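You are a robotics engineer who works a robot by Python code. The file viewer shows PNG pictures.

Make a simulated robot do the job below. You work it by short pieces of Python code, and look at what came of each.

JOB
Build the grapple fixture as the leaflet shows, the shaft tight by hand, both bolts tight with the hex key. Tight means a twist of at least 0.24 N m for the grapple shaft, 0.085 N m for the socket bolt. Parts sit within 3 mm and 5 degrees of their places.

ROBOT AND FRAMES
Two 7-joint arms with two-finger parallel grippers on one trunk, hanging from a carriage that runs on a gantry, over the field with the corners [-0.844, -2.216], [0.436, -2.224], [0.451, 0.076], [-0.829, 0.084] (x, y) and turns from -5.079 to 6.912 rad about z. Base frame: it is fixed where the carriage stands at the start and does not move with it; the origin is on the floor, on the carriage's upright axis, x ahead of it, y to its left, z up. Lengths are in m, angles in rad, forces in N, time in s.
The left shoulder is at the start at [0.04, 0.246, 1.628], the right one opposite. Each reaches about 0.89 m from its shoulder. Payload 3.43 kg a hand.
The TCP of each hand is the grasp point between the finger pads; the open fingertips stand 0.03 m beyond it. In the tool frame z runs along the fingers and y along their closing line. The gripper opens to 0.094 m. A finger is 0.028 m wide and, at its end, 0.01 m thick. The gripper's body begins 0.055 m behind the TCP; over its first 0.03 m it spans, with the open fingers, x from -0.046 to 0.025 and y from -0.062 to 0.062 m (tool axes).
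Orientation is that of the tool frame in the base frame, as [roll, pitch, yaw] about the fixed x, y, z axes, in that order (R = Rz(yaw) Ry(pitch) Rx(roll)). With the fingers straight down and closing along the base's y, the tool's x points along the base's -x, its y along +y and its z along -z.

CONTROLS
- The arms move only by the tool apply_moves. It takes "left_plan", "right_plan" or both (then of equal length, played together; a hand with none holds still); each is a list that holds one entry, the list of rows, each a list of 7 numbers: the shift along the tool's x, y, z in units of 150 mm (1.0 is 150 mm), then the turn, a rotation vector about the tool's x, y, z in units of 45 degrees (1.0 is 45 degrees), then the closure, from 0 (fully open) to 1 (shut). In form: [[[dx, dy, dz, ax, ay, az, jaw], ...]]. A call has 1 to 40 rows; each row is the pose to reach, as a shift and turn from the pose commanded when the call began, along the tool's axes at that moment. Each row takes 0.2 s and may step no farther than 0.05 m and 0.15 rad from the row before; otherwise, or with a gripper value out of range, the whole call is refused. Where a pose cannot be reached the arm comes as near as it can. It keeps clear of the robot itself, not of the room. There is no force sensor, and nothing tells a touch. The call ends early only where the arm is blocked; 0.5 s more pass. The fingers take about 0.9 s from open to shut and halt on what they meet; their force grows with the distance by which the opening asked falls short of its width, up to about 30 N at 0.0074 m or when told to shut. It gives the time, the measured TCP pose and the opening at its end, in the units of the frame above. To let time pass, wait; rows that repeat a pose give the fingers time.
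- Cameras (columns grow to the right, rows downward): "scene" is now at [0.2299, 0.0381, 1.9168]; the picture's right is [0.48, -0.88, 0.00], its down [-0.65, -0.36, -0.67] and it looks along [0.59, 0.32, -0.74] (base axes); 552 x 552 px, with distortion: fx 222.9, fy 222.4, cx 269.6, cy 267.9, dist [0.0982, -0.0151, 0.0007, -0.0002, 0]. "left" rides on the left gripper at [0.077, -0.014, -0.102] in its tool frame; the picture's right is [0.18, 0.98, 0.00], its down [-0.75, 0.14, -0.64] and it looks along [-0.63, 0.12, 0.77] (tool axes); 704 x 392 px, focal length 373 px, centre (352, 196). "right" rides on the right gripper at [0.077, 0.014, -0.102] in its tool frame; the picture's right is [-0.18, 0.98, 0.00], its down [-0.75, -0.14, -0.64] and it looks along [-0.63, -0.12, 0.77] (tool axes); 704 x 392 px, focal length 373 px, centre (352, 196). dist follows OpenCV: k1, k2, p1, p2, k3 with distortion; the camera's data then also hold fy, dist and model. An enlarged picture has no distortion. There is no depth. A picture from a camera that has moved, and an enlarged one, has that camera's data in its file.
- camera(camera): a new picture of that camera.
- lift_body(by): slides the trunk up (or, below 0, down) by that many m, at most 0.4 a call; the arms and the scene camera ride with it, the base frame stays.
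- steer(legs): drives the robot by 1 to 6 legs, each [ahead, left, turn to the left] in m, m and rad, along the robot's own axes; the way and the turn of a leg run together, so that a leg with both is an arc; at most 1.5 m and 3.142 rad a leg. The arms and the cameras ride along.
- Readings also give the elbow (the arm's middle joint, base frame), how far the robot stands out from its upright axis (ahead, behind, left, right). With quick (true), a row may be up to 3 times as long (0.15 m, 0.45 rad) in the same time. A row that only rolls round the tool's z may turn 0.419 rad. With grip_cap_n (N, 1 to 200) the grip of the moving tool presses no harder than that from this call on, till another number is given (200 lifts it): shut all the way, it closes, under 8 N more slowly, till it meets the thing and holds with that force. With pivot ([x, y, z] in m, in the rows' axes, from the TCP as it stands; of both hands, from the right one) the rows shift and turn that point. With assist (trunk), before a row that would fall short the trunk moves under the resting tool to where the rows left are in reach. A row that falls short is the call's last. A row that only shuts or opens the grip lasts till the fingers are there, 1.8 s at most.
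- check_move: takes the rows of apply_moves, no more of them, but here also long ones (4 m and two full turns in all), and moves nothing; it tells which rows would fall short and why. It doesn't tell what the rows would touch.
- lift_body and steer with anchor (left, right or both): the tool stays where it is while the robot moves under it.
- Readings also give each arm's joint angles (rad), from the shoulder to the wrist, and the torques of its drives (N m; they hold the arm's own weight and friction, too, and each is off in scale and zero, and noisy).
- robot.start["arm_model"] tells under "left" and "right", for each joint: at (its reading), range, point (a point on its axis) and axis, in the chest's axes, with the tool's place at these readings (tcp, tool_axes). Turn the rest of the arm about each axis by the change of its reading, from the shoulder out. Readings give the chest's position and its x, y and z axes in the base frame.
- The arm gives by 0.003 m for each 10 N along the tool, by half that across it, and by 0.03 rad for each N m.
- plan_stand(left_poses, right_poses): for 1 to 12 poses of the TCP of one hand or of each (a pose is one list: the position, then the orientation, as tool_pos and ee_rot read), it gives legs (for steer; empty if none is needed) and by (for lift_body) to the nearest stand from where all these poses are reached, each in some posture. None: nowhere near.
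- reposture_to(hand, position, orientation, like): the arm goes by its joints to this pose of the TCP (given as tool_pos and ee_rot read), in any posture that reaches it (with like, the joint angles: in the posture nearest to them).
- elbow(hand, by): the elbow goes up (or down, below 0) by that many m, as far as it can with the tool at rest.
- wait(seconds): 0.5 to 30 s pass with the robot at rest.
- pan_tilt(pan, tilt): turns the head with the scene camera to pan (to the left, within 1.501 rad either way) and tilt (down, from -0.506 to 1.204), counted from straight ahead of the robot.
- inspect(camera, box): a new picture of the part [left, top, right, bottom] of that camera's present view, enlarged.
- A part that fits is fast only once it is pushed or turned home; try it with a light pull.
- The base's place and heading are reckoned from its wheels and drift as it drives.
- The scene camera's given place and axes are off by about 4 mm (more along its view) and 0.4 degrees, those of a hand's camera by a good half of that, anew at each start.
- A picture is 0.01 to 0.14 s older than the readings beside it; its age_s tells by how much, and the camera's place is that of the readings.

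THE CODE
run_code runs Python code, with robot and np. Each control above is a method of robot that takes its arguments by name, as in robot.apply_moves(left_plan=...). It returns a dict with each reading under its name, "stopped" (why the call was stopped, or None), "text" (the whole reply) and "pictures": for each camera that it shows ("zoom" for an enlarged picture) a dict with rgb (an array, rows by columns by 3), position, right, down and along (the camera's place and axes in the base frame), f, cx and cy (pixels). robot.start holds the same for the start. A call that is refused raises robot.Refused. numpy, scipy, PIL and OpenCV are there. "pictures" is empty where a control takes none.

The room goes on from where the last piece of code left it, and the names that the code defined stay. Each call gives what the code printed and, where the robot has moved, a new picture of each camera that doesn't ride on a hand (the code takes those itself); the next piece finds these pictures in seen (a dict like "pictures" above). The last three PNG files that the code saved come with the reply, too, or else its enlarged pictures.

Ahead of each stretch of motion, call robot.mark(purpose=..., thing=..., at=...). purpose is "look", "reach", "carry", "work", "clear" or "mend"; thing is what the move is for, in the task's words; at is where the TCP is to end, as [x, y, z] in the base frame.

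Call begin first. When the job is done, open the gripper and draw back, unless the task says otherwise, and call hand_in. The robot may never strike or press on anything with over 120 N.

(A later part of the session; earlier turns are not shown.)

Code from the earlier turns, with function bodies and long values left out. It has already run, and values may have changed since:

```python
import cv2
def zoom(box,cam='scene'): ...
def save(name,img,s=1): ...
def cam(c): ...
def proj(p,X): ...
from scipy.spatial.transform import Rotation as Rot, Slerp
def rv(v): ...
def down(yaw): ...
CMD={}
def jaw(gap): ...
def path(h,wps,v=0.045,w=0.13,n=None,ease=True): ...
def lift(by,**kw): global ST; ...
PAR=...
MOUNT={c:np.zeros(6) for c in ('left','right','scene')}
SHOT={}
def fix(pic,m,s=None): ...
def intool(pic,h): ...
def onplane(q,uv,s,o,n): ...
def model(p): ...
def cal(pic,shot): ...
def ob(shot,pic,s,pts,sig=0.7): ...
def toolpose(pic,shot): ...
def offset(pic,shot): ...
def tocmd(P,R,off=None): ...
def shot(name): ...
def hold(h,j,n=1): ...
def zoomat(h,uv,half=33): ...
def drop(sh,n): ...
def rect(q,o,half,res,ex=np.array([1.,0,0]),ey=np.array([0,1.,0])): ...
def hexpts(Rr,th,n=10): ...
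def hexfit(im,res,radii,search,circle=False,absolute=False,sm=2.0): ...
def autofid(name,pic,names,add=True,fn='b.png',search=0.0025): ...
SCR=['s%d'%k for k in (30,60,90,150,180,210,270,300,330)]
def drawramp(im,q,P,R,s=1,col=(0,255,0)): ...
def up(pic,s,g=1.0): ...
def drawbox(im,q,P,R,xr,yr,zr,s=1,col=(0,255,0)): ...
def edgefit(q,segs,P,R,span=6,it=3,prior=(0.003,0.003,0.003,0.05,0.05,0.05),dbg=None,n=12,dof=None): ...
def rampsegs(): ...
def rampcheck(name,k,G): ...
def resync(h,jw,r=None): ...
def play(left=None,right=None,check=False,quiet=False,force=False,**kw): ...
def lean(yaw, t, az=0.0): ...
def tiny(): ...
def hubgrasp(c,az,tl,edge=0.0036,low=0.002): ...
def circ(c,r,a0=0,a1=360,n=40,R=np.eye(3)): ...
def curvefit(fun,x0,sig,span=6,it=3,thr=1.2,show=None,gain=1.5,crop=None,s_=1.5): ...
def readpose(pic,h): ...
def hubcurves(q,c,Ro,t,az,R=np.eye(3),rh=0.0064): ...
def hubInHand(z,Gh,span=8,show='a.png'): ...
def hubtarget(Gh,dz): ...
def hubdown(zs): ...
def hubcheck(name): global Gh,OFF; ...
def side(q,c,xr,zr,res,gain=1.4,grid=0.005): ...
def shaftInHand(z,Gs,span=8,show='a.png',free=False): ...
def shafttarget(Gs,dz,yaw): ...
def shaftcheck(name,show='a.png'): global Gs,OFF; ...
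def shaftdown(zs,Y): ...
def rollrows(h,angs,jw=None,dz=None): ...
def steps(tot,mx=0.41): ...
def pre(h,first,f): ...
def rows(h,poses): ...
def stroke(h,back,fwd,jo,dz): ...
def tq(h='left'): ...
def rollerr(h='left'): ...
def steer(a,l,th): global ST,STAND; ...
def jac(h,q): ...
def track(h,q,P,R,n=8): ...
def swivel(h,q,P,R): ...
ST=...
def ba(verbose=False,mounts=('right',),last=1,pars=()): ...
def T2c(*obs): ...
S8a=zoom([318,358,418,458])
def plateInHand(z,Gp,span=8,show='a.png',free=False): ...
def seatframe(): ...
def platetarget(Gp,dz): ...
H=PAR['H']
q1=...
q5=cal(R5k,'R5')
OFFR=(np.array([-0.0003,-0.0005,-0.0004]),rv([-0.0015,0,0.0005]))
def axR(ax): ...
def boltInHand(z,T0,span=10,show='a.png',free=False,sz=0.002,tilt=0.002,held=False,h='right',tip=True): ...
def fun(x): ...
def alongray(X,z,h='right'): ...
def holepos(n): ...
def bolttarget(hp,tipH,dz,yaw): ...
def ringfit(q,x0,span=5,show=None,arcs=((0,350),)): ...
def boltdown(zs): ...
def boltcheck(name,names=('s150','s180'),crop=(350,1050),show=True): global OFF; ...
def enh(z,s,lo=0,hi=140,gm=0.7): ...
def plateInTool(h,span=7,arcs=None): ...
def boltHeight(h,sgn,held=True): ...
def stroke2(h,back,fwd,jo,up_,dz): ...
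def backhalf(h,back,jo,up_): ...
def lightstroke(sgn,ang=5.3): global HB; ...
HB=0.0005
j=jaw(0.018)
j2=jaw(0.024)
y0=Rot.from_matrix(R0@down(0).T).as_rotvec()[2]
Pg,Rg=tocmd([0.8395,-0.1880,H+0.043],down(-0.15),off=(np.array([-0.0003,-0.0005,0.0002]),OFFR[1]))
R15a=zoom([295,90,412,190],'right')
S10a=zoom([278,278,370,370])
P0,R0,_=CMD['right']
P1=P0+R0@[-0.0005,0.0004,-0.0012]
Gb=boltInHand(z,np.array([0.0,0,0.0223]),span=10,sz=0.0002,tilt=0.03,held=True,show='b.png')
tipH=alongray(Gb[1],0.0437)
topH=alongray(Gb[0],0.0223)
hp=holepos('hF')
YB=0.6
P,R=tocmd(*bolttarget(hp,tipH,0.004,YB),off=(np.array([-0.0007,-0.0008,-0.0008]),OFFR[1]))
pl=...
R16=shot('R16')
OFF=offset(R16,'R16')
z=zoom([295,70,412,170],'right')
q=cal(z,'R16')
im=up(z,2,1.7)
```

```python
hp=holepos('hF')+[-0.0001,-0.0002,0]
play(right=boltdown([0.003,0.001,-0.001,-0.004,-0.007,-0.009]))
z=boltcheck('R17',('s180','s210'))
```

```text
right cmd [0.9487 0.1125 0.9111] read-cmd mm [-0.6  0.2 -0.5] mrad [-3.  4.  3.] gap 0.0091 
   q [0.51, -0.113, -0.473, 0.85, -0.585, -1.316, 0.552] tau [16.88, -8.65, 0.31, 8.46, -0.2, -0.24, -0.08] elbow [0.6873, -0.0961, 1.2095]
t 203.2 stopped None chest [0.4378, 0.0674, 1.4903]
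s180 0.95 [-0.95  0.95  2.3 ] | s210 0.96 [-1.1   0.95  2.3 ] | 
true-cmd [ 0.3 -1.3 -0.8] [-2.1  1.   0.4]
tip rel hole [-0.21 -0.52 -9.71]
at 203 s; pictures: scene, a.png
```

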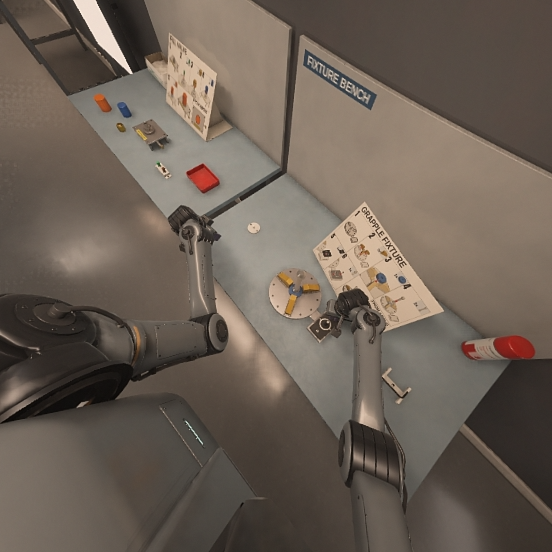

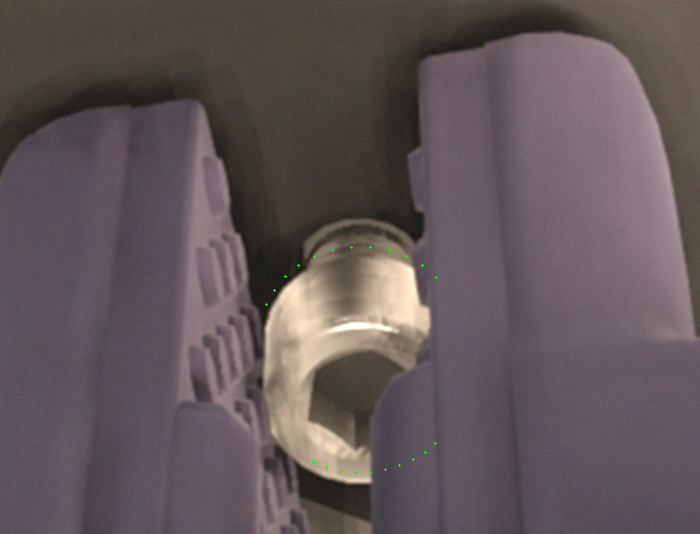

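```python
P0,R0,_=CMD['right']; P1=np.r_[holepos('hF')[:2]-[0.0002,-0.0011],0.9094]; print(P1-P0)
robot.mark(purpose='work',thing='socket bolt',at=P1.tolist())
play(right=pre('right',[(P1,R0,1.0)],lambda:rollrows('right',steps(2.7,0.35),1.0,0.0003)))
HB=0.0048
play(right=stroke2('right',5.1,5.3,jaw(0.017),0.0,0.0010),grip_cap_n=6)
R18=cam('right'); save('b.png',R18['rgb'],1.2); z=zoomat('right',(352,146)); save('a.png',enh(z,2,hi=230)[100:700,500:900])
```

```text
[ 5.53426291e-04 -1.69722099e-05 -1.69326621e-03]
right cmd [0.9492 0.1125 0.9091] read-cmd mm [-0.3 -0.8  1.6] mrad [-6.  1. -1.] gap 0.0086 
   q [0.407, -0.208, -0.407, 0.929, 0.098, -1.384, 2.576] tau [14.68, -9.63, -0.94, 7.29, -0.03, 0.46, -0.07] elbow [0.6555, -0.0717, 1.2041]
t 205.6 stopped None chest [0.4377, 0.0672, 1.4899]
right cmd [0.9492 0.1125 0.9081] read-cmd mm [-1.5 -0.9  0.1] mrad [-7.  0. -9.] gap 0.0094 
   q [0.405, -0.213, -0.403, 0.923, 0.131, -1.379, 2.749] tau [15.03, -8.72, -1.17, 8.43, 0.1, -0.13, -0.06] elbow [0.6521, -0.0661, 1.1969]
t 214.0 stopped None chest [0.4378, 0.0675, 1.4898]
at 214 s; pictures: scene, b.png, a.png
```

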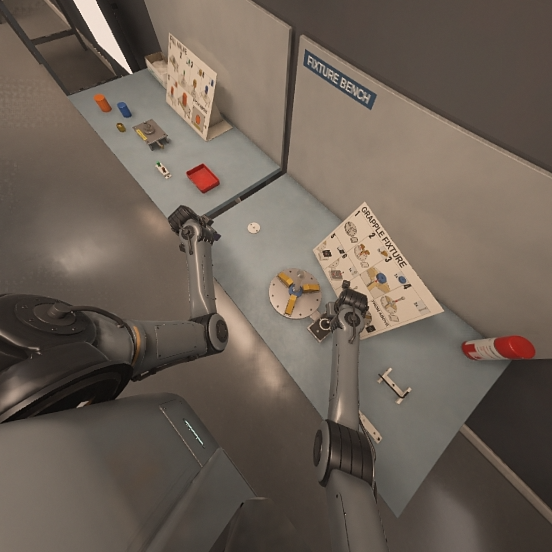

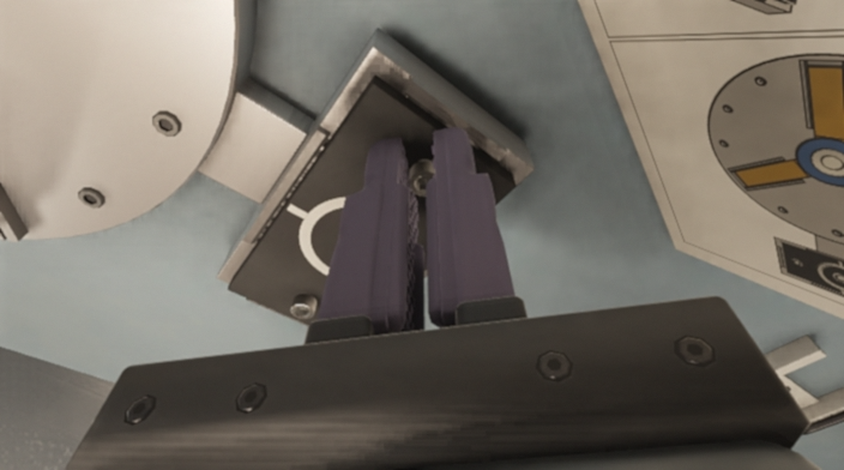

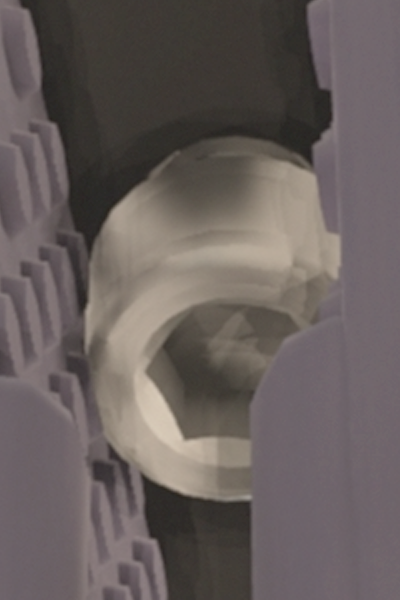

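```python
def boltHeight2(name,hole,show='a.png'):
    global OFF
    h={'L':'left','R':'right'}[name[0]]
    pic=shot(name); autofid(name,pic,['s180','s210'],fn=None); ba(mounts=()); OFF=offset(pic,name)
    Pt,Rt=toolpose(pic,name); hc=Rt.T@(holepos(hole)-Pt); ax=Rt.T@[0,0,1.]; Ra=axR(ax)
    z=zoomat(h,proj(intool(pic,h),hc+ax*0.007)[0]); q=intool(z,h)
    def fun(x):
        T=hc+ax*(0.0057+x[0])+[0,x[1],0]
        return [(q,circ(T-ax*0.0003,0.00485,150,200,20,Ra)),(q,circ(T-ax*0.0057,0.005,10,55,20,Ra))]
    x=curvefit(fun,[HB,0],[.003,.001],span=14,it=4,thr=3,show=show,s_=1.3,crop=[(200,0,520,392)])
    print('hole in tool',(hc*1000).round(2),'head above plate',(x*1000).round(2)); return x[0]
HB=0.004; HB=boltHeight2('R18','hF')
for k,u in enumerate((0.0011,0.0007,0.0007)):
    play(right=stroke2('right',5.3,5.3,jaw(0.017),u,0.0007),grip_cap_n=6,quiet=True)
    print(tq('right'),ST['right_finger_gap'],ST['right_joint angles'])
    HB=HB-0.0008; HB=boltHeight2('R%d'%(19+k),'hF')
```

```text
s180 0.93 [-1.45  1.85  2.3 ] | 
true-cmd [-0.4 -1.4 -0.9] [-3.5  0.3 -3.8]
n 27 med px 0.28
hole in tool [ 0.64  0.27 30.94] head above plate [ 4.68 -0.36]
-0.05 0.0093 [0.401, -0.213, -0.398, 0.927, 0.122, -1.377, 2.751]
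s180 0.93 [-0.75  1.8   2.3 ] | 
true-cmd [-0.4 -1.6 -0.8] [-2.   0.6 -2.1]
n 32 med px 0.25
hole in tool [ 0.81  0.2  31.4 ] head above plate [ 4.12 -0.3 ]
-0.08 0.0091 [0.405, -0.211, -0.4, 0.922, 0.11, -1.374, 2.763]
s180 0.93 [-0.9   1.85  2.3 ] | 
true-cmd [-0.2 -1.5 -1.1] [-2.5  0.4 -2.1]
n 31 med px 0.28
hole in tool [ 0.6   0.11 31.15] head above plate [ 3.62 -0.17]
-0.06 0.009 [0.403, -0.216, -0.394, 0.92, 0.143, -1.375, 2.73]
s180 0.93 [-0.9  1.8  2.3] | 
true-cmd [-0.2 -1.5 -0.9] [-2.3  1.  -2.5]
n 30 med px 0.22
hole in tool [ 0.55  0.14 31.27] head above plate [ 2.7  -0.19]
at 238 s; pictures: scene, a.png
```

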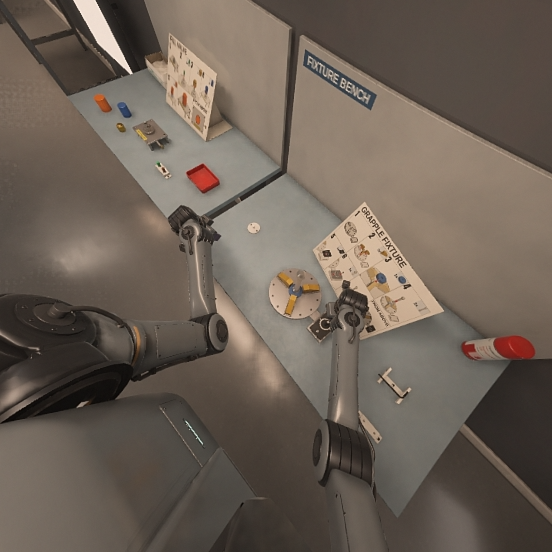

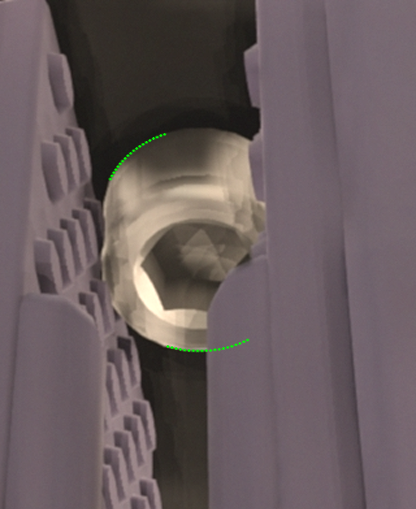

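```python
def boltHeight2(name,hole,show='a.png',other=None):
    global OFF
    h={'L':'left','R':'right'}[name[0]]
    pic=shot(name); autofid(name,pic,['s150','s180','s210'],fn=None); ba(mounts=()); OFF=offset(pic,name)
    Pt,Rt=toolpose(pic,name); ax=Rt.T@[0,0,1.]; Ra=axR(ax); out=[]
    for hl,h0,sh_,sp in ((hole,HB,show,14),)+(((other,0.0,'b.png',8),) if other else ()):
        hc=Rt.T@(holepos(hl)-Pt); z=zoomat(h,proj(intool(pic,h),hc+ax*0.007)[0]); q=intool(z,h)
        d=q['position']-hc; a0=np.degrees(np.arctan2(d@Ra[:,1],d@Ra[:,0])); e=np.cross(d,ax); e/=np.linalg.norm(e)
        def fun(x):
            T=hc+ax*(0.0057+x[0])+e*x[1]
            return [(q,circ(T-ax*0.0003,0.00485,a0+150,a0+200,20,Ra)),(q,circ(T-ax*0.0057,0.005,a0+(10 if hl==hole else -55),a0+55,20,Ra))]
        x=curvefit(fun,[h0,0],[.003,.001],span=sp,it=4,thr=3,show=sh_,s_=1.0,crop=[(200,0,520,392)])
        print(hl,'in tool',(hc*1000).round(2),'head above plate',(x*1000).round(2)); out.append(x[0])
    return out[0]
HB=boltHeight2('R22','hF',other='hN')
```

```text
s150 0.96 [-0.9  1.8  2.3] | s180 0.93 [-0.9  1.8  2.3] | 
true-cmd [ 0.2 -1.6 -0.4] [-2.1  1.4 -2.8]
n 34 med px 0.25
hF in tool [ 0.39 -0.2  31.76] head above plate [2.9  0.08]
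n 12 med px 0.87
hN in tool [-55.17 -63.15  31.98] head above plate [-0.04  0.63]
at 238 s; pictures: a.png, b.png
```

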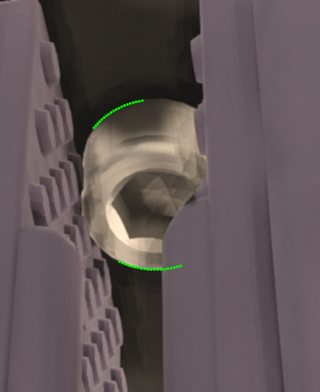

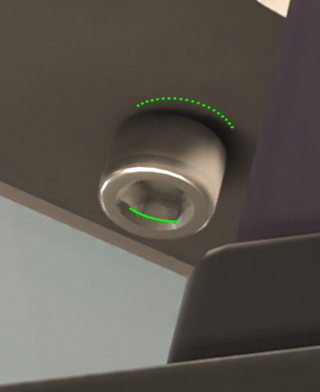

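```python
def fidon(name,z,names,rad=(0.0021,0.0023),thr=0.55):
    d=model(PAR); q=cal(z,name)
    for n in names:
        u=proj(q,d[n])[0]
        if not(10<u[0]<z['rgb'].shape[1]-10 and 10<u[1]<z['rgb'].shape[0]-10): continue
        sc,x,y,Rr,th=hexfit(rect(q,d[n],0.008,0.00008),0.00008,rad,0.003,circle=True,sm=1.5)
        print(n,round(sc,2),round(x*1e3,2),round(y*1e3,2),end=' | ')
        if sc>thr: drop(name,n); ob(name,z,1,{n:proj(q,d[n]+[x,y,0])[0]},sig=0.4)
    print()
SHOT['S10']=SHOT['S9'].copy(); fidon('S10',S10a,SCR); ba(mounts=())
R22=cam('right'); Pt,Rt=toolpose(R22,'R22')
zb=zoomat('right',proj(cal(R22,'R22'),holepos('hN')+[0,0,0.006])[0]); zc=zoom([170,20,460,280],'right')
qs=cal(S10a,'S10'); qb=cal(zb,'R22'); qc=cal(zc,'R22')
c,Rs=seatframe()
def fun(x):
    T=holepos('hN')+x[:3]
    return [(qs,circ(T-[0,0,0.0003],0.00485,-60,100,20)),(qb,circ(T-[0,0,0.0003],0.00485,200,330,24)),(qb,circ(T-[0,0,0.0057],0.005,30,140,20))]
print('bolt1 top rel hole',(curvefit(fun,[-0.0004,-0.0004,0.007],[.002]*3,span=7,it=4,thr=3)*1000).round(2))
def fun(x):
    o=c+x[:3]
    return [(qs,circ(o,0.0222,60,330,40)),(qs,circ(o,0.018,60,330,40)),(qc,circ(o,0.0222,70,170,24)),(qc,circ(o,0.018,70,170,24))]
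print('ring rel seat',(curvefit(fun,[0,0,0.0065],[.002]*3,span=4,it=4,thr=8,show='a.png',s_=1)*1000).round(2))
```

```text
s150 0.6 0.08 -0.24 | s180 0.6 0.08 -0.4 | s210 0.63 0.16 -0.4 | 
n 44 med px 0.24
bolt1 top rel hole [-0.41 -0.3   7.37]
n 127 med px 0.25
ring rel seat [-0.03 -0.72  7.08]
at 238 s; pictures: a.png
```

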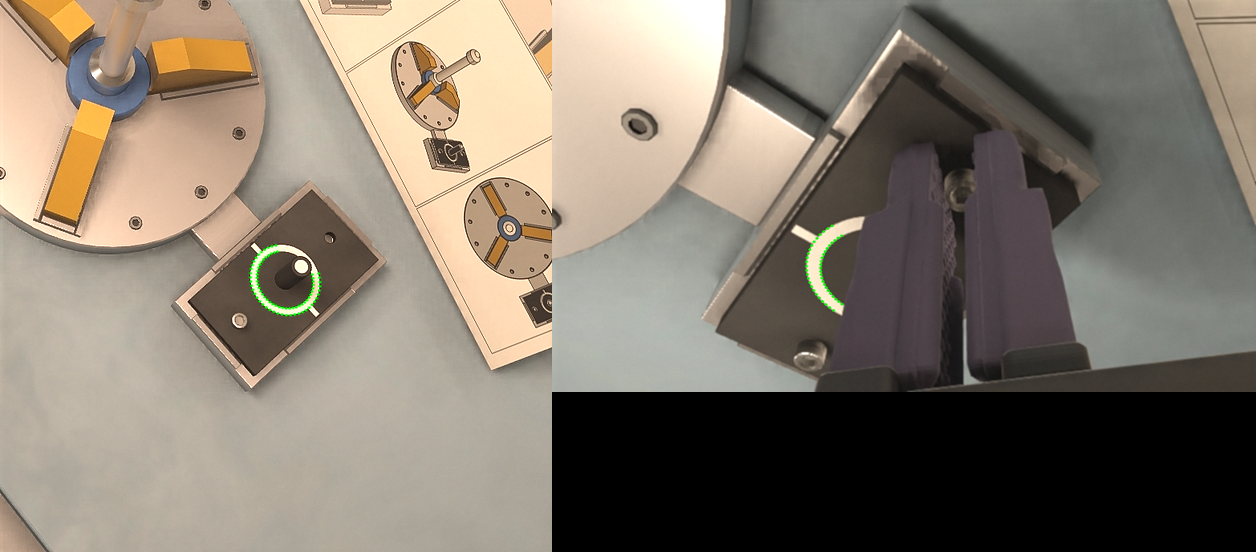

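```python
def lightstroke(parts,back=5.3):
    play(right=backhalf('right',back,jaw(0.017),0.0007),grip_cap_n=4,quiet=True); zs=[zoomat('right',(352,146))]
    for a in parts:
        play(right=rollrows('right',steps(a),1.0,0.00013*a),quiet=True); zs.append(zoomat('right',(352,146)))
    print(tq('right'),ST['right_finger_gap'],ST['right_joint angles']); return zs
zs=lightstroke([5.3]); HB=0.002; HB=boltHeight2('R23','hF',show=None)
save('a.png',np.hstack([enh(z,2,hi=230)[200:700,520:880] for z in zs]))
```

```text
-0.09 0.009 [0.405, -0.208, -0.394, 0.923, 0.079, -1.374, 2.789]
s150 0.96 [-1.45  1.75  2.3 ] | s180 0.93 [-1.45  1.8   2.3 ] | 
true-cmd [ 0.2 -1.5 -0.3] [ 0.3  0.7 -4.1]
n 22 med px 0.19
hF in tool [ 0.23 -0.15 31.96] head above plate [2.3  0.08]
at 247 s; pictures: scene, a.png
```

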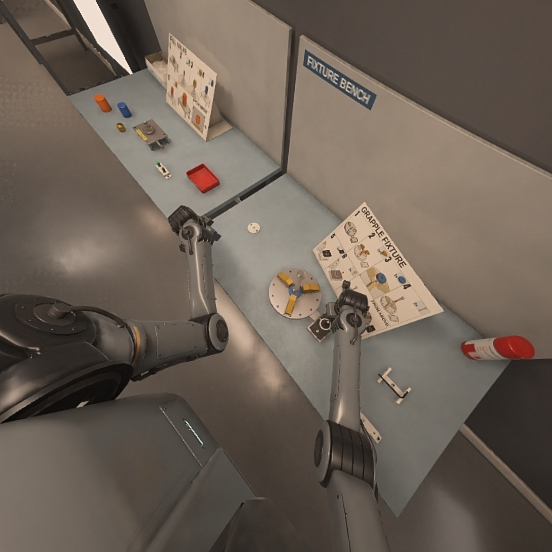

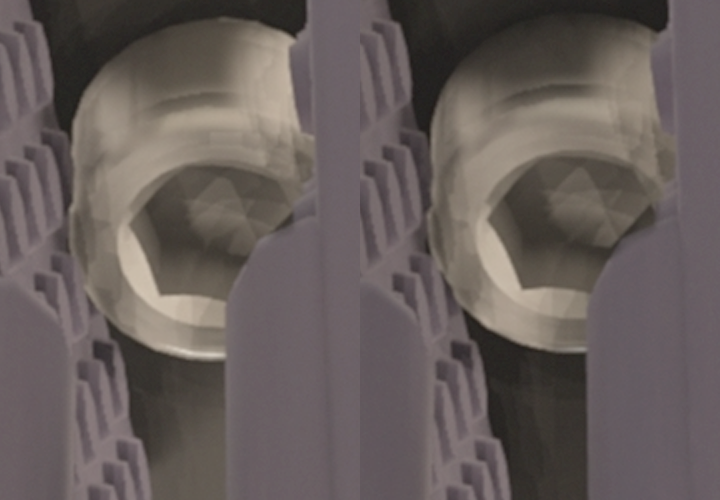

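```python
def sockang(z,h='right',zt=0.0245):
    q=intool(z,h); best=None
    c=np.array([0.0,0,zt]); res=0.00004
    im=rect(q,c,0.008,res,ex=np.array([1.,0,0]),ey=np.array([0,-1.,0]))
    # chamfer circle gives the centre, the hexagon inside it the angle
    sc,x,y,Rr,th=hexfit(im,res,[0.0025,0.0026,0.0027],0.002,absolute=True,sm=2.0)
    return np.degrees(th),sc,x,y
def hexang(z,ref):
    g=[cv2.GaussianBlur(np.ascontiguousarray(a['rgb']).astype(np.float32).mean(2),(0,0),1) for a in (z,ref)]
    return g
zs=lightstroke([1.57]); 
save('a.png',np.hstack([enh(z,2,hi=230)[200:700,520:880] for z in zs]))
```

```text
-0.05 0.0092 [0.824, -0.063, -1.038, 0.576, -1.054, -0.791, 0.466]
at 254 s; pictures: scene, a.png
```

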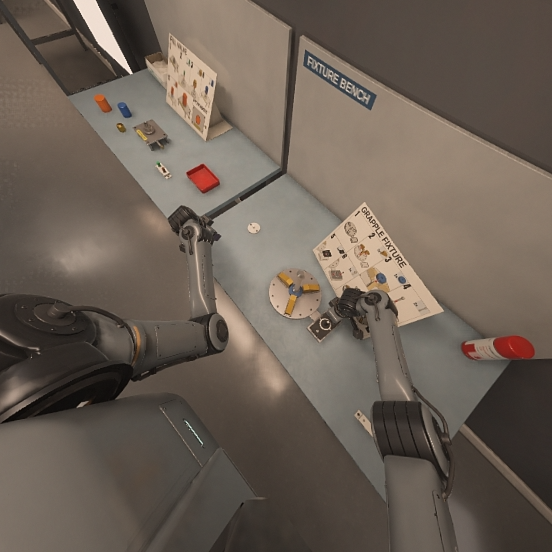

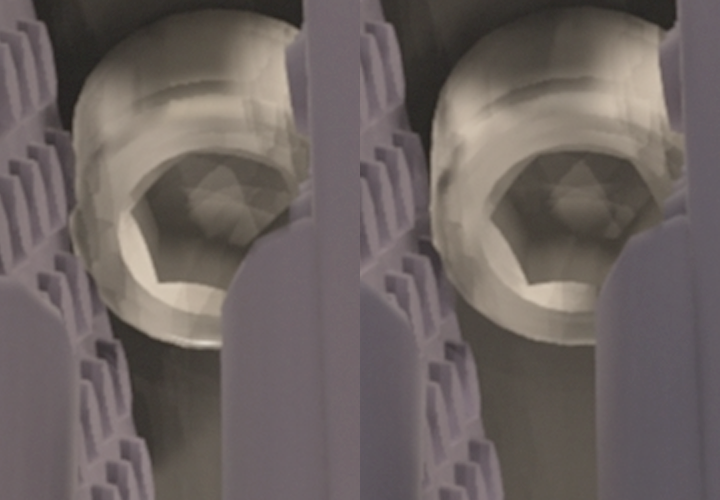

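```python
play(right=rollrows('right',steps(1.57),1.0,0.0002),quiet=True); zs.append(zoomat('right',(352,146))); print(tq('right'),ST['right_finger_gap'],ST['right_joint angles'])
save('a.png',np.hstack([enh(z,2,hi=230)[200:700,520:880] for z in zs[-2:]]))
```

```text
-0.16 0.0092 [0.606, -0.084, -0.588, 0.742, -0.799, -1.196, 1.557]
at 255 s; pictures: scene, a.png
```

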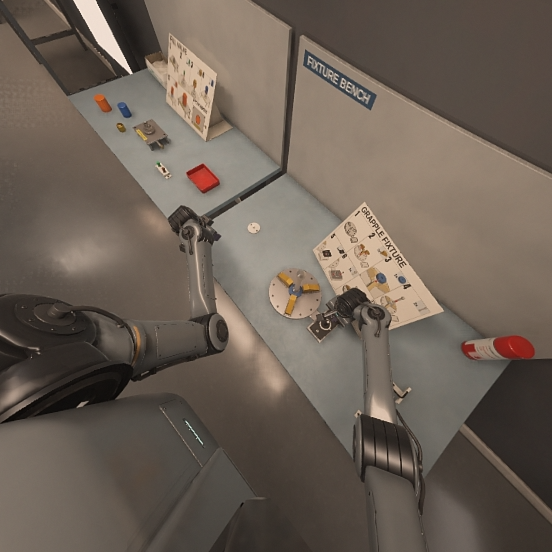

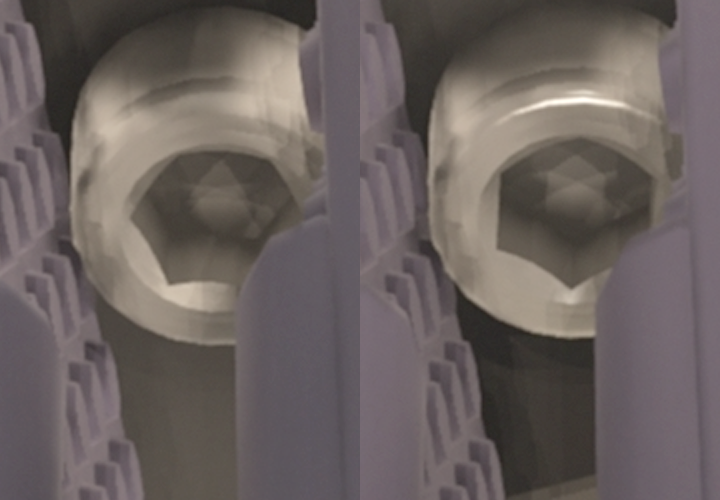

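```python
P0,R0,_=CMD['right']; j=jaw(0.018); j2=jaw(0.02)
y0=Rot.from_matrix(R0@down(0).T).as_rotvec()[2]; print(y0)
OFFK=(np.array([-0.0003,-0.0008,-0.0003]),rv([-0.003,0.001,0]))
Pk,Rk_=tocmd([0.9315,-0.163,0.8862],down(-np.pi/2),off=OFFK)
pl=pre('right',[(P0,R0,j),(P0+[0,0,0.012],R0,j)],lambda:path('right',[(P0+[0.0,-0.02,0.045],down(y0-0.15),j),([0.935,-0.04,0.955],down(-0.9),j2),(Pk+[0,0.006,0.04],down(-1.5),j2),(Pk+[0,0,0.02],Rk_,j2)],v=0.04,w=0.14))
robot.mark(purpose='reach',thing='hex key',at=Pk.tolist())
play(right=pl)
R24=shot('R24'); R24a=zoom([200,0,500,230],'right'); save('a.png',up(R24a,2,1.5)[:,250:1150])
S11=cam('scene'); S11a=zoom([278,278,370,370]); save('b.png',up(S11a,2,1.5)[300:800,300:900])
```

```text
-0.13756429526974293
right cmd [ 0.9318 -0.1622  0.9065] read-cmd mm [-1.5 -0.5 -0.3] mrad [-1.  4. -2.] gap 0.0195 
   q [0.154, 0.099, 0.141, 1.314, -0.737, -1.456, 2.269] tau [11.63, 0.6, -0.07, 8.72, -0.09, -0.05, -0.15] elbow [0.5941, -0.1969, 1.165]
t 258.7 stopped None chest [0.4375, 0.0683, 1.4888]
at 259 s; pictures: scene, a.png, b.png
```

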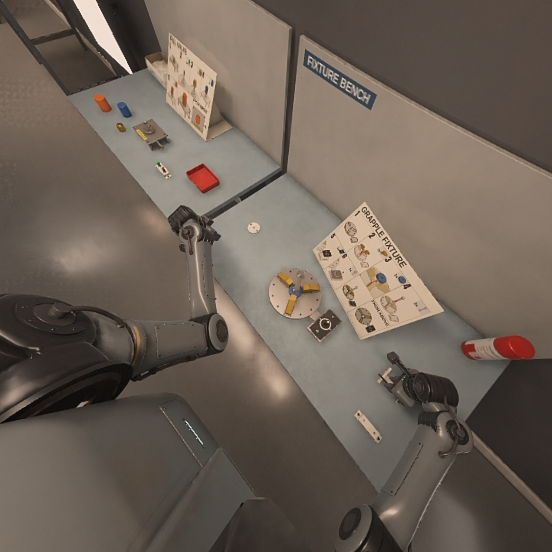

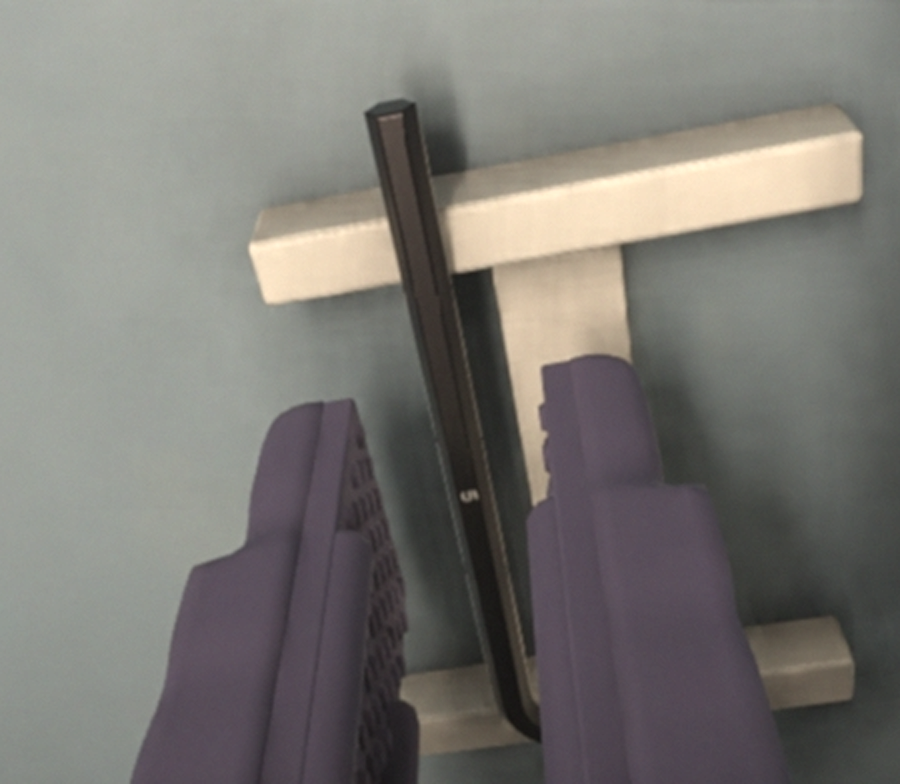

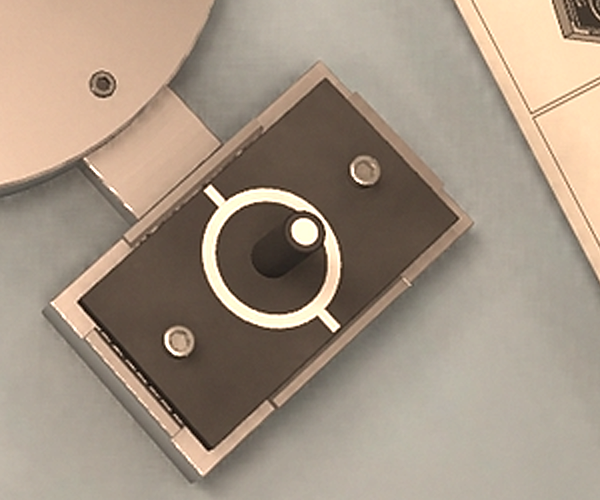

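```python
RH=0.0025/np.cos(np.pi/6)
def sil(q,A,B,e1,e2,n=14):
    ax=(B-A)/np.linalg.norm(B-A); d=(A+B)/2-q['position']; s=np.cross(d,ax); s/=np.linalg.norm(s)
    V=[RH*(np.cos(k*np.pi/3)*e1+np.sin(k*np.pi/3)*e2) for k in range(6)]; w=[v@s for v in V]
    return [(q,np.linspace(A,B,n)+V[int(np.argmax(w))]),(q,np.linspace(A,B,n)+V[int(np.argmin(w))])]
def endedge(q,E,ax,e1,e2):
    V=[E+RH*(np.cos(k*np.pi/3)*e1+np.sin(k*np.pi/3)*e2) for k in range(7)]; d=E-q['position']; d/=np.linalg.norm(d); t=ax-d*(ax@d); t/=np.linalg.norm(t)
    w=[((V[k]+V[k+1])/2-E)@t for k in range(6)]; k=int(np.argmax(w)); return [(q,np.linspace(V[k],V[k+1],7)[1:-1])]
q24=cal(R24a,'R24'); q8=fix(S8a,MOUNT['scene'],SHOT['S9'])
print('label',T2c((q8,2,(804,327)),(q1,2,(706,341)),(q5,1,(986-704,553-392)),(q24,2,(469+250,496))))
print('railL far-out',T2c((q8,2,(807,124)),(q1,2,(1088,492)),(q5,1,(1230-704,723-392)),(q24,2,(862+250,131))))
print('railL near-in',T2c((q8,2,(687,297)),(q1,2,(812,97)),(q5,1,(1070-704,454-392)),(q24,2,(268+250,304))))
def keyw(x):
    u=np.array([np.sin(-x[3]),np.cos(x[3]),0]); v=np.array([u[1],-u[0],0]); return np.array(x[:3]),u,v,np.array([0,0,1.])
def fun(x):
    out=[]
    for i,q in enumerate((q24,q5,q1,q8)):
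        C,u,v,w=keyw(x); C=C+(x[6+3*(i-1):9+3*(i-1)] if i else 0)
        out+=sil(q,C+u*0.012,C+u*(x[4]-0.003),v,w,24)+endedge(q,C+u*x[4],u,v,w)
        if i: out+=sil(q,C+v*0.011,C+v*(x[5]-0.002),u,w,8)+endedge(q,C+v*x[5],v,u,w)
    return out
x=curvefit(fun,[0.9313,-0.2185,0.8640,0,0.095,0.033]+[0]*9,[.003,.003,.003,.03,.003,.003]+[.0006]*9,span=9,it=4,thr=3,show='a.png',s_=0.8,crop=[(280,20,440,392),(80,100,520,330),(200,50,540,350),(320,80,510,240)])
print(x.round(4)); KEY0=x[:6].copy()
```

```text
label (array([ 0.93042308, -0.17152674,  0.86694373]), [np.float64(0.0003572788917211275), np.float64(0.001282156854439841), np.float64(0.0003423247430288043), np.float64(0.0018235398248906238)])
railL far-out (array([ 0.98052546, -0.1374188 ,  0.86034332]), [np.float64(0.0005593525902881694), np.float64(0.0010309199634238226), np.float64(0.0002577579916587793), np.float64(0.0017502915457599045)])
railL near-in (array([ 0.91098932, -0.14397564,  0.86197856]), [np.float64(0.000667784642820104), np.float64(0.0013178359484390828), np.float64(0.0005727533593150265), np.float64(0.001846064524511202)])
n 228 med px 0.25
[ 9.295e-01 -2.145e-01  8.644e-01 -5.600e-03  9.190e-02  3.300e-02
  9.000e-04 -2.000e-03 -1.000e-04  1.200e-03 -2.700e-03 -1.000e-04
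  6.000e-04 -2.400e-03  2.000e-04]
at 259 s; pictures: a.png
```

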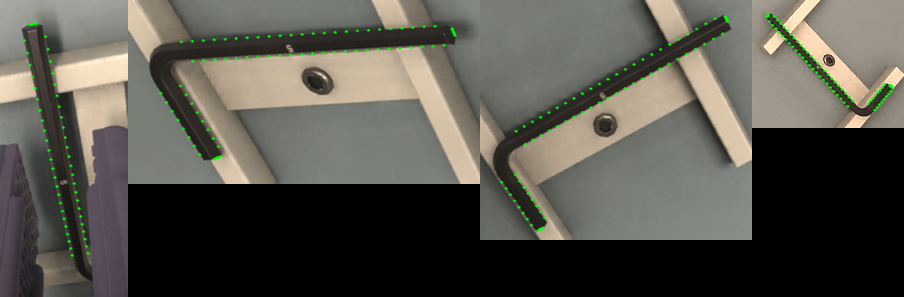

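```python
qt=intool(R24a,'right'); zt=0.9062-0.8670
pts=[onplane(qt,(u+250,v),2,[0,0,zt],[0,0,1]) for u,v in ((391,117),(469,496),(507,675))]; print((np.array(pts)*1000).round(2))
print('rail inner edge',[(onplane(qt,(u+250,v),2,[0,0,zt+0.005],[0,0,1])*1000).round(1) for u,v in ((268,304),(862,200))])
d=pts[0]-pts[2]; ang=np.arctan2(d[1],d[0]); yk=pts[1][1]-pts[1][0]*np.tan(ang); print(ang,yk)
P0,R0,_=CMD['right']; Rk_=R0@rv([0,0,ang]); Pk=P0+R0@[-0.0005,yk,0]; Pk[2]=0.8868
robot.mark(purpose='reach',thing='hex key',at=Pk.tolist())
j2=jaw(0.017)
play(right=[(Pk+[0,0,0.011],Rk_,j2),(Pk+[0,0,0.003],Rk_,j2),(Pk,Rk_,j2),(Pk,Rk_,j2),(Pk,Rk_,1.0)],grip_cap_n=20)
R25=shot('R25'); R25a=zoom([200,0,500,230],'right'); save('a.png',up(R25a,2,1.5)[:,350:1050]); KEYPICK=(Pk.copy(),Rk_.copy())
```

```text
[[ 39.58  -0.96  39.2 ]
 [ -7.36  -1.39  39.2 ]
 [-37.75  -1.5   39.2 ]]
rail inner edge [array([ 20.2, -20.5,  44.2]), array([19.6, 48.5, 44.2])]
0.006955472677131761 -0.0013367223380527451
right cmd [ 0.9305 -0.1627  0.8868] read-cmd mm [-0.9  0.8  0. ] mrad [-6. -1. -4.] gap 0.0047 
   q [0.154, 0.134, 0.077, 1.26, -0.679, -1.381, 2.272] tau [12.2, 0.84, 0.37, 8.47, -0.01, -0.06, -0.1] elbow [0.5914, -0.2082, 1.1648]
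t 260.9 stopped None chest [0.4374, 0.0683, 1.4888]
at 261 s; pictures: scene, a.png
```

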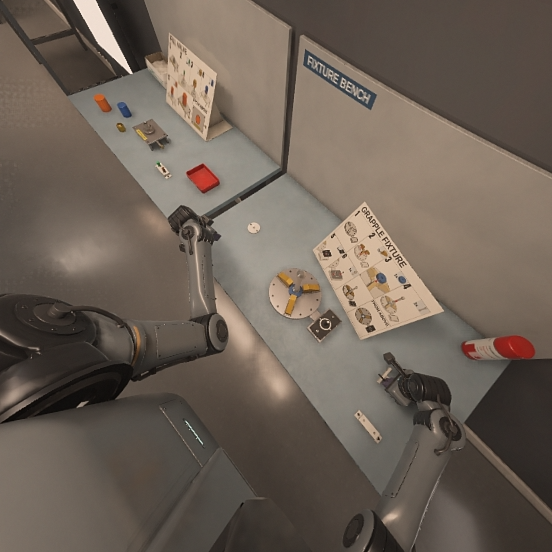

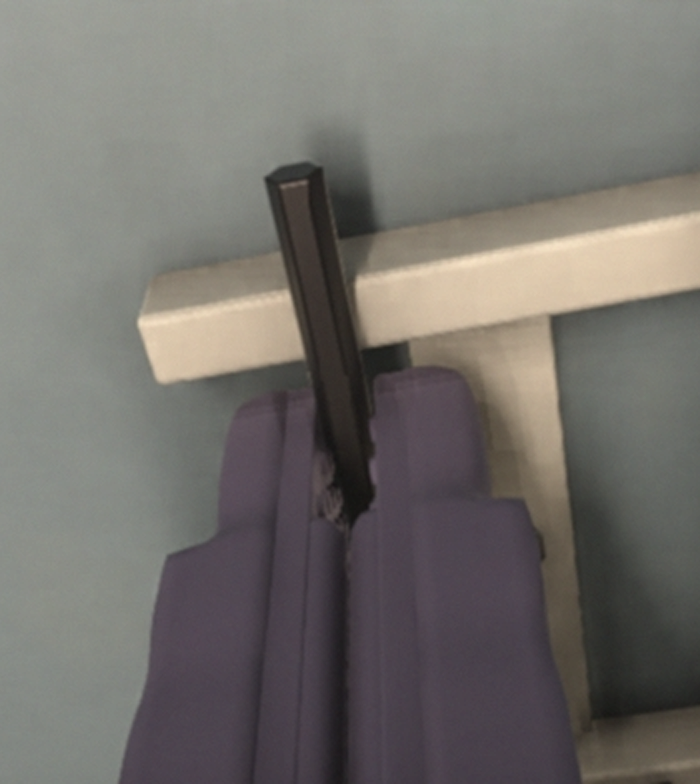

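```python
AL=np.pi/4; KP=np.array([0.785,-0.015,0.99])
RA=np.c_[[0,0,-1.],[-np.sin(AL),np.cos(AL),0],[np.cos(AL),np.sin(AL),0]]; PA=KP-RA@[0,0,0.022]
RB=down(AL-np.pi/2); PB=KP+[0,0,0.052+0.011]
robot.mark(purpose='carry',thing='hex key',at=PA.tolist())
lift(0.07)
P0,R0,_=CMD['right']
pr=path('right',[([0.88,-0.13,0.975],lean(-0.9,0.35,0.3),None),([0.82,-0.08,0.99],lean(0.0,0.95,0.55),None),(PA,RA,None)],w=0.14)
pl=path('left',[([0.765,0.45,1.095],lean(-0.05,0.25,0.2),1.0),([0.755,0.22,1.10],lean(-0.45,0.1,-0.3),1.0),(PB+[0,0,0.04],RB,1.0)],n=len(pr))
print(len(pr),len(pl)); play(pl,pr,check=True); tiny()
print([(round(Rot.from_matrix(a[1].T@b[1]).magnitude(),2),round(np.linalg.norm(a[0]-b[0]),3)) for a,b in zip(pl[:-1],pl[1:])][:30:4])
print(min((P+R@[0.095,0.014,-0.09])[2] for P,R,_ in pr))
```

```text
left cmd [0.7785 0.6543 1.0816] read-cmd mm [-1.5  0.9 -1.8] mrad [-3. -4.  2.] gap 0.0456 
   q [0.288, -0.183, 0.96, 1.707, 0.44, -1.358, -1.424] tau [11.57, 5.96, -3.31, 8.72, -0.52, 0.03, -0.01] elbow [0.5637, 0.2935, 1.2407]
right cmd [ 0.9305 -0.1627  0.9568] read-cmd mm [-3.2  0.5 -0. ] mrad [-6. -1. -4.] gap 0.0049 
   q [0.159, 0.143, 0.07, 1.251, -0.71, -1.372, 2.309] tau [12.09, 0.35, 0.77, 8.82, -0.09, -0.13, -0.06] elbow [0.5979, -0.2113, 1.2333]
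t 262.3 stopped None chest [0.4383, 0.0681, 1.5609]
21 21
21 rows: left hand would fall short: row 16, 19, 20, 21 (row 16: the arm would meet the robot's body; short by 0.034 m and 0.052 rad; another posture of the arm reaches the last pose; with assist the robot looks for a place from which the rows are in reach)
[(0.04, np.float64(0.034)), (0.04, np.float64(0.034)), (0.06, np.float64(0.034)), (0.05, np.float64(0.034)), (0.05, np.float64(0.034))]
0.895
at 262 s; pictures: scene, t.png
```

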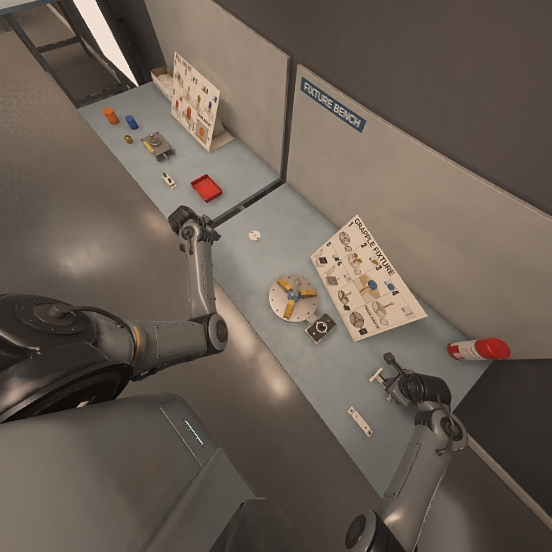

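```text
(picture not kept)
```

```python
def handover(AL,KP,tl):
    Rt=lean(0,tl,AL-np.pi/2)@down(0).T
    RA=Rt@np.c_[[0,0,-1.],[-np.sin(AL),np.cos(AL),0],[np.cos(AL),np.sin(AL),0]]; RB=Rt@down(AL-np.pi/2)
    return KP-RA@[0,0,0.022],RA,KP+Rt@[0,0,0.063],RB
for tl,KP in ((0.22,np.array([0.80,-0.02,0.985])),(0.32,np.array([0.80,-0.02,0.985]))):
    PA,RA,PB,RB=handover(AL,KP,tl)
    pr=path('right',[([0.885,-0.13,0.975],lean(-0.9,0.35,0.3),None),([0.83,-0.08,0.985],lean(0.0,0.95,0.55),None),(PA,RA,None)],w=0.14)
    pl=path('left',[([0.77,0.45,1.085],lean(-0.05,0.3,0.1),1.0),([0.76,0.22,1.085],lean(-0.45,0.25,-0.4),1.0),(PB-RB[:,2]*0.04,RB,1.0)],n=len(pr))
    play(left=pl,check=True); play(right=pr,check=True)
    ok=play(pl,pr,check=True); print(min((P+R@[0.095,0.014,-0.09])[2] for P,R,_ in pr),min(np.hypot(P[0]-PAR['bx'],P[1]-PAR['by']) for P,_,_ in pl))
    if ok: break
tiny()
```

```text
22 rows: left hand would fall short: row 7, 8, 9, 10, 11, 12, 13, 14, 15, 16, 17, 18, 19, 20, 21, 22 (row 7: the arm would meet the robot's body; short by 0.032 m and 0.035 rad; another posture of the arm reaches the last pose; with assist the robot looks for a place from which the rows are in reach)
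22 rows: every row is in reach
22 rows: left hand would fall short: row 7, 8, 9, 10, 11, 12, 13, 14, 15, 16, 17, 18, 19, 20, 21, 22 (row 7: the arm would meet the robot's body; short by 0.032 m and 0.035 rad; another posture of the arm reaches the last pose; with assist the robot looks for a place from which the rows are in reach)
0.8892345275904603 0.1471666331521681
23 rows: left hand would fall short: row 7, 8, 9, 10, 11, 12, 13, 14, 15, 16, 17, 18, 19, 20, 21, 22, 23 (row 7: the arm would meet the robot's body; short by 0.01 m and 0.017 rad; another posture of the arm reaches the last pose; with assist the robot looks for a place from which the rows are in reach)
23 rows: every row is in reach
23 rows: left hand would fall short: row 7, 8, 9, 10, 11, 12, 13, 14, 15, 16, 17, 18, 19, 20, 21, 22, 23 (row 7: the arm would meet the robot's body; short by 0.01 m and 0.017 rad; another posture of the arm reaches the last pose; with assist the robot looks for a place from which the rows are in reach)
0.8904187034335425 0.1475466523360879
at 262 s; pictures: scene, t.png
```

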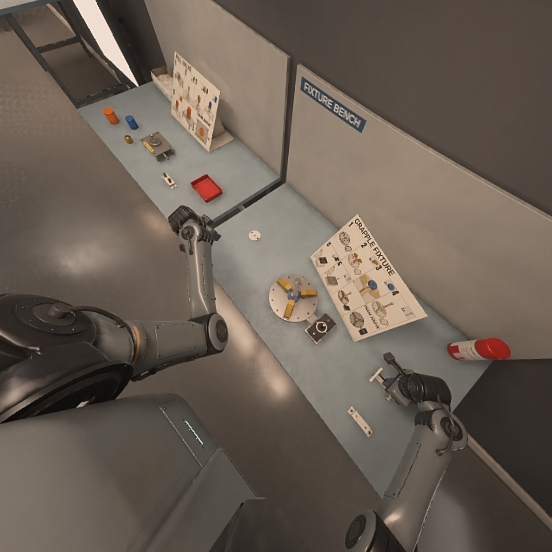

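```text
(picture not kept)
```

```python
def chk(**pl):
    N=max(len(p) for p in pl.values())
    return robot.check_move(**{h+'_plan':[rows(h,p+[p[-1]]*(N-len(p)))] for h,p in pl.items()})['text']
found=None
KP=np.array([0.80,-0.02,0.985])
for tl in (0.15,0.25):
  PA,RA,PB,RB=handover(AL,KP,tl)
  pr=path('right',[([0.885,-0.13,0.975],lean(-0.9,0.35,0.3),None),([0.83,-0.08,0.985],lean(0.0,0.95,0.55),None),(PA,RA,None)],w=0.14)
  for x1,z1,t1,x2,z2,t2 in ((0.765,1.095,0.25,0.755,1.10,0.15),(0.79,1.09,0.25,0.78,1.09,0.2),(0.79,1.10,0.2,0.785,1.10,0.25),(0.78,1.08,0.15,0.77,1.08,0.1),(0.81,1.12,0.3,0.80,1.12,0.3)):
    pl=path('left',[([x1,0.45,z1],lean(-0.05,t1,0.2),1.0),([x2,0.22,z2],lean(-0.45,t2,-0.3),1.0),(PB-RB[:,2]*0.04,RB,1.0)],n=len(pr))
    t=chk(left=pl,right=pr); print(tl,x1,z1,t1,x2,z2,t2,t[:110])
    if 'every row' in t and not found: found=(tl,pl,pr)
  if found: break
tiny()
```

```text
0.15 0.765 1.095 0.25 0.755 1.1 0.15 every row is in reach
0.15 0.79 1.09 0.25 0.78 1.09 0.2 every row is in reach
0.15 0.79 1.1 0.2 0.785 1.1 0.25 every row is in reach
0.15 0.78 1.08 0.15 0.77 1.08 0.1 every row is in reach
0.15 0.81 1.12 0.3 0.8 1.12 0.3 every row is in reach
at 262 s; pictures: scene, t.png
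```

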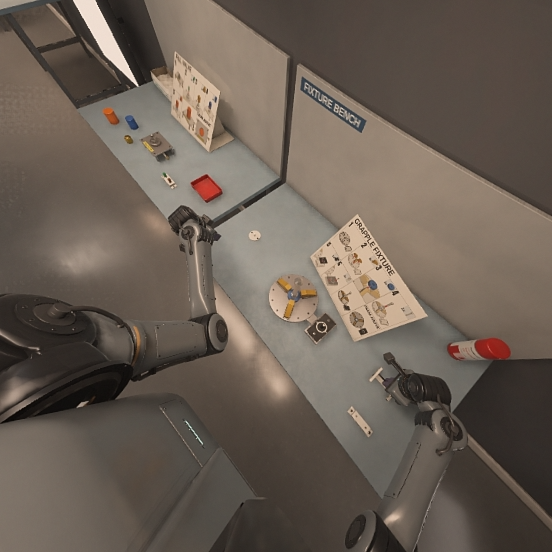

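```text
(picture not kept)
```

```python
tl,pl,pr=found; PA,RA,PB,RB=handover(AL,KP,tl)
keyA=np.vstack([np.linspace([0.04,0,0.022],[-0.052,0,0.022],10),np.linspace([-0.052,0,0.022],[-0.052,0.033,0.022],5)])
fing=np.array([[x,y,z] for x in (-0.014,0.014) for y in (-0.015,0.015) for z in (0.03,0)])
dm=min(np.linalg.norm((keyA@b[1].T+b[0])[:,None]-(fing@a[1].T+a[0])[None],axis=2).min() for a,b in zip(pl,pr)); print('min dist',dm); assert dm>0.012
robot.mark(purpose='reach',thing='hex key',at=PB.tolist())
play(pl,pr)
L40=shot('L40'); R26=shot('R26'); S12=cam('scene')
save('a.png',L40['rgb'],1.5); save('b.png',R26['rgb'],1.2)
```

```text
min dist 0.0259277843249284
left cmd [ 0.7891 -0.0091  1.0868] read-cmd mm [-1.7  0.5  1.4] mrad [ 0. -5. -4.] gap 0.0 
   q [0.126, -0.11, -0.983, 1.623, 0.426, -1.637, -0.342] tau [8.41, -10.66, 0.88, 9.34, -0.18, 0.15, -0.03] elbow [0.5165, 0.261, 1.2316]
right cmd [ 0.7844 -0.0356  0.985 ] read-cmd mm [-0.6 -0.7 -2.5] mrad [-2.  1.  0.] gap 0.0049 
   q [-0.134, 0.567, -1.04, 1.264, 0.607, 0.695, 0.44] tau [2.94, 2.9, 1.3, 6.3, 1.05, 0.79, -0.05] elbow [0.5003, -0.333, 1.2623]
t 267.2 stopped None chest [0.4385, 0.0682, 1.5611]
at 267 s; pictures: scene, a.png, b.png
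```

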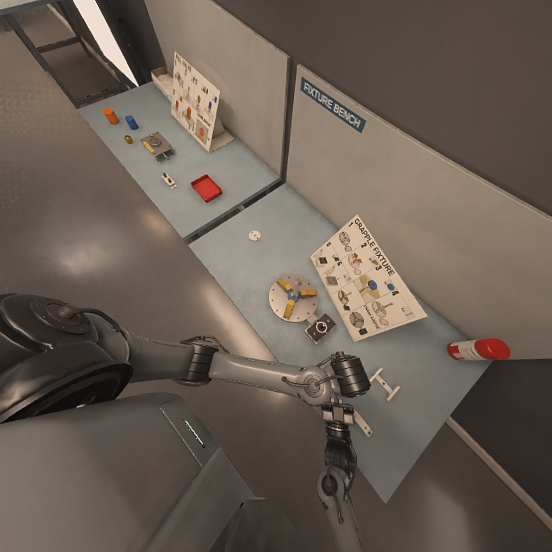

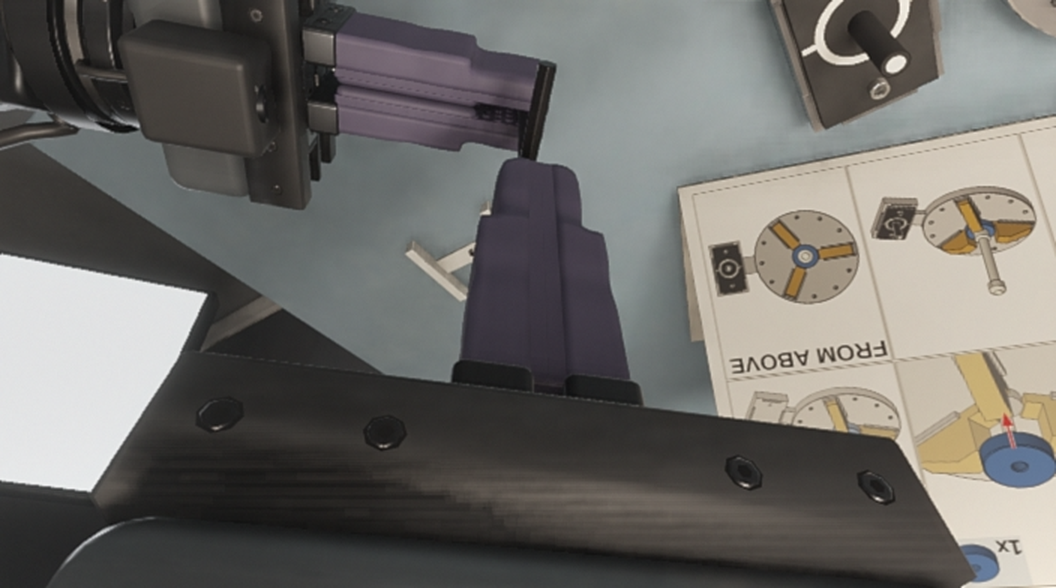

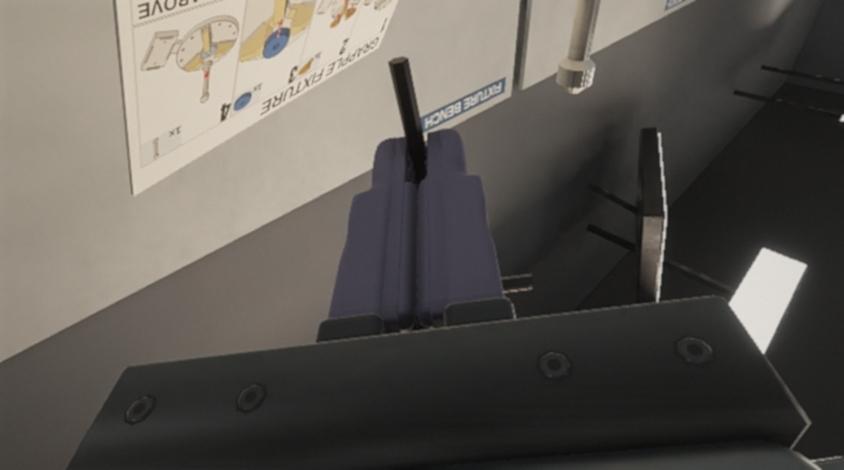

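```python
jB=jaw(0.026)
play([(PB-RB[:,2]*0.036,RB,jB),(PB-RB[:,2]*0.030,RB,jB),(PB-RB[:,2]*0.028,RB,jB)])
L41=shot('L41'); L41a=zoom([290,20,420,190],'left'); save('a.png',enh(L41a,2,hi=170)[:,400:1000])
```

```text
left cmd [ 0.7904 -0.0104  1.075 ] read-cmd mm [-1.7  2.6  0.5] mrad [-6.  0. -3.] gap 0.0258 
   q [0.106, -0.127, -0.953, 1.585, 0.412, -1.599, -0.36] tau [8.55, -11.11, 0.52, 9.45, -0.09, 0.15, 0.02] elbow [0.5081, 0.2528, 1.2321]
t 268.1 stopped None chest [0.4384, 0.0681, 1.5611]
at 268 s; pictures: scene, a.png
```

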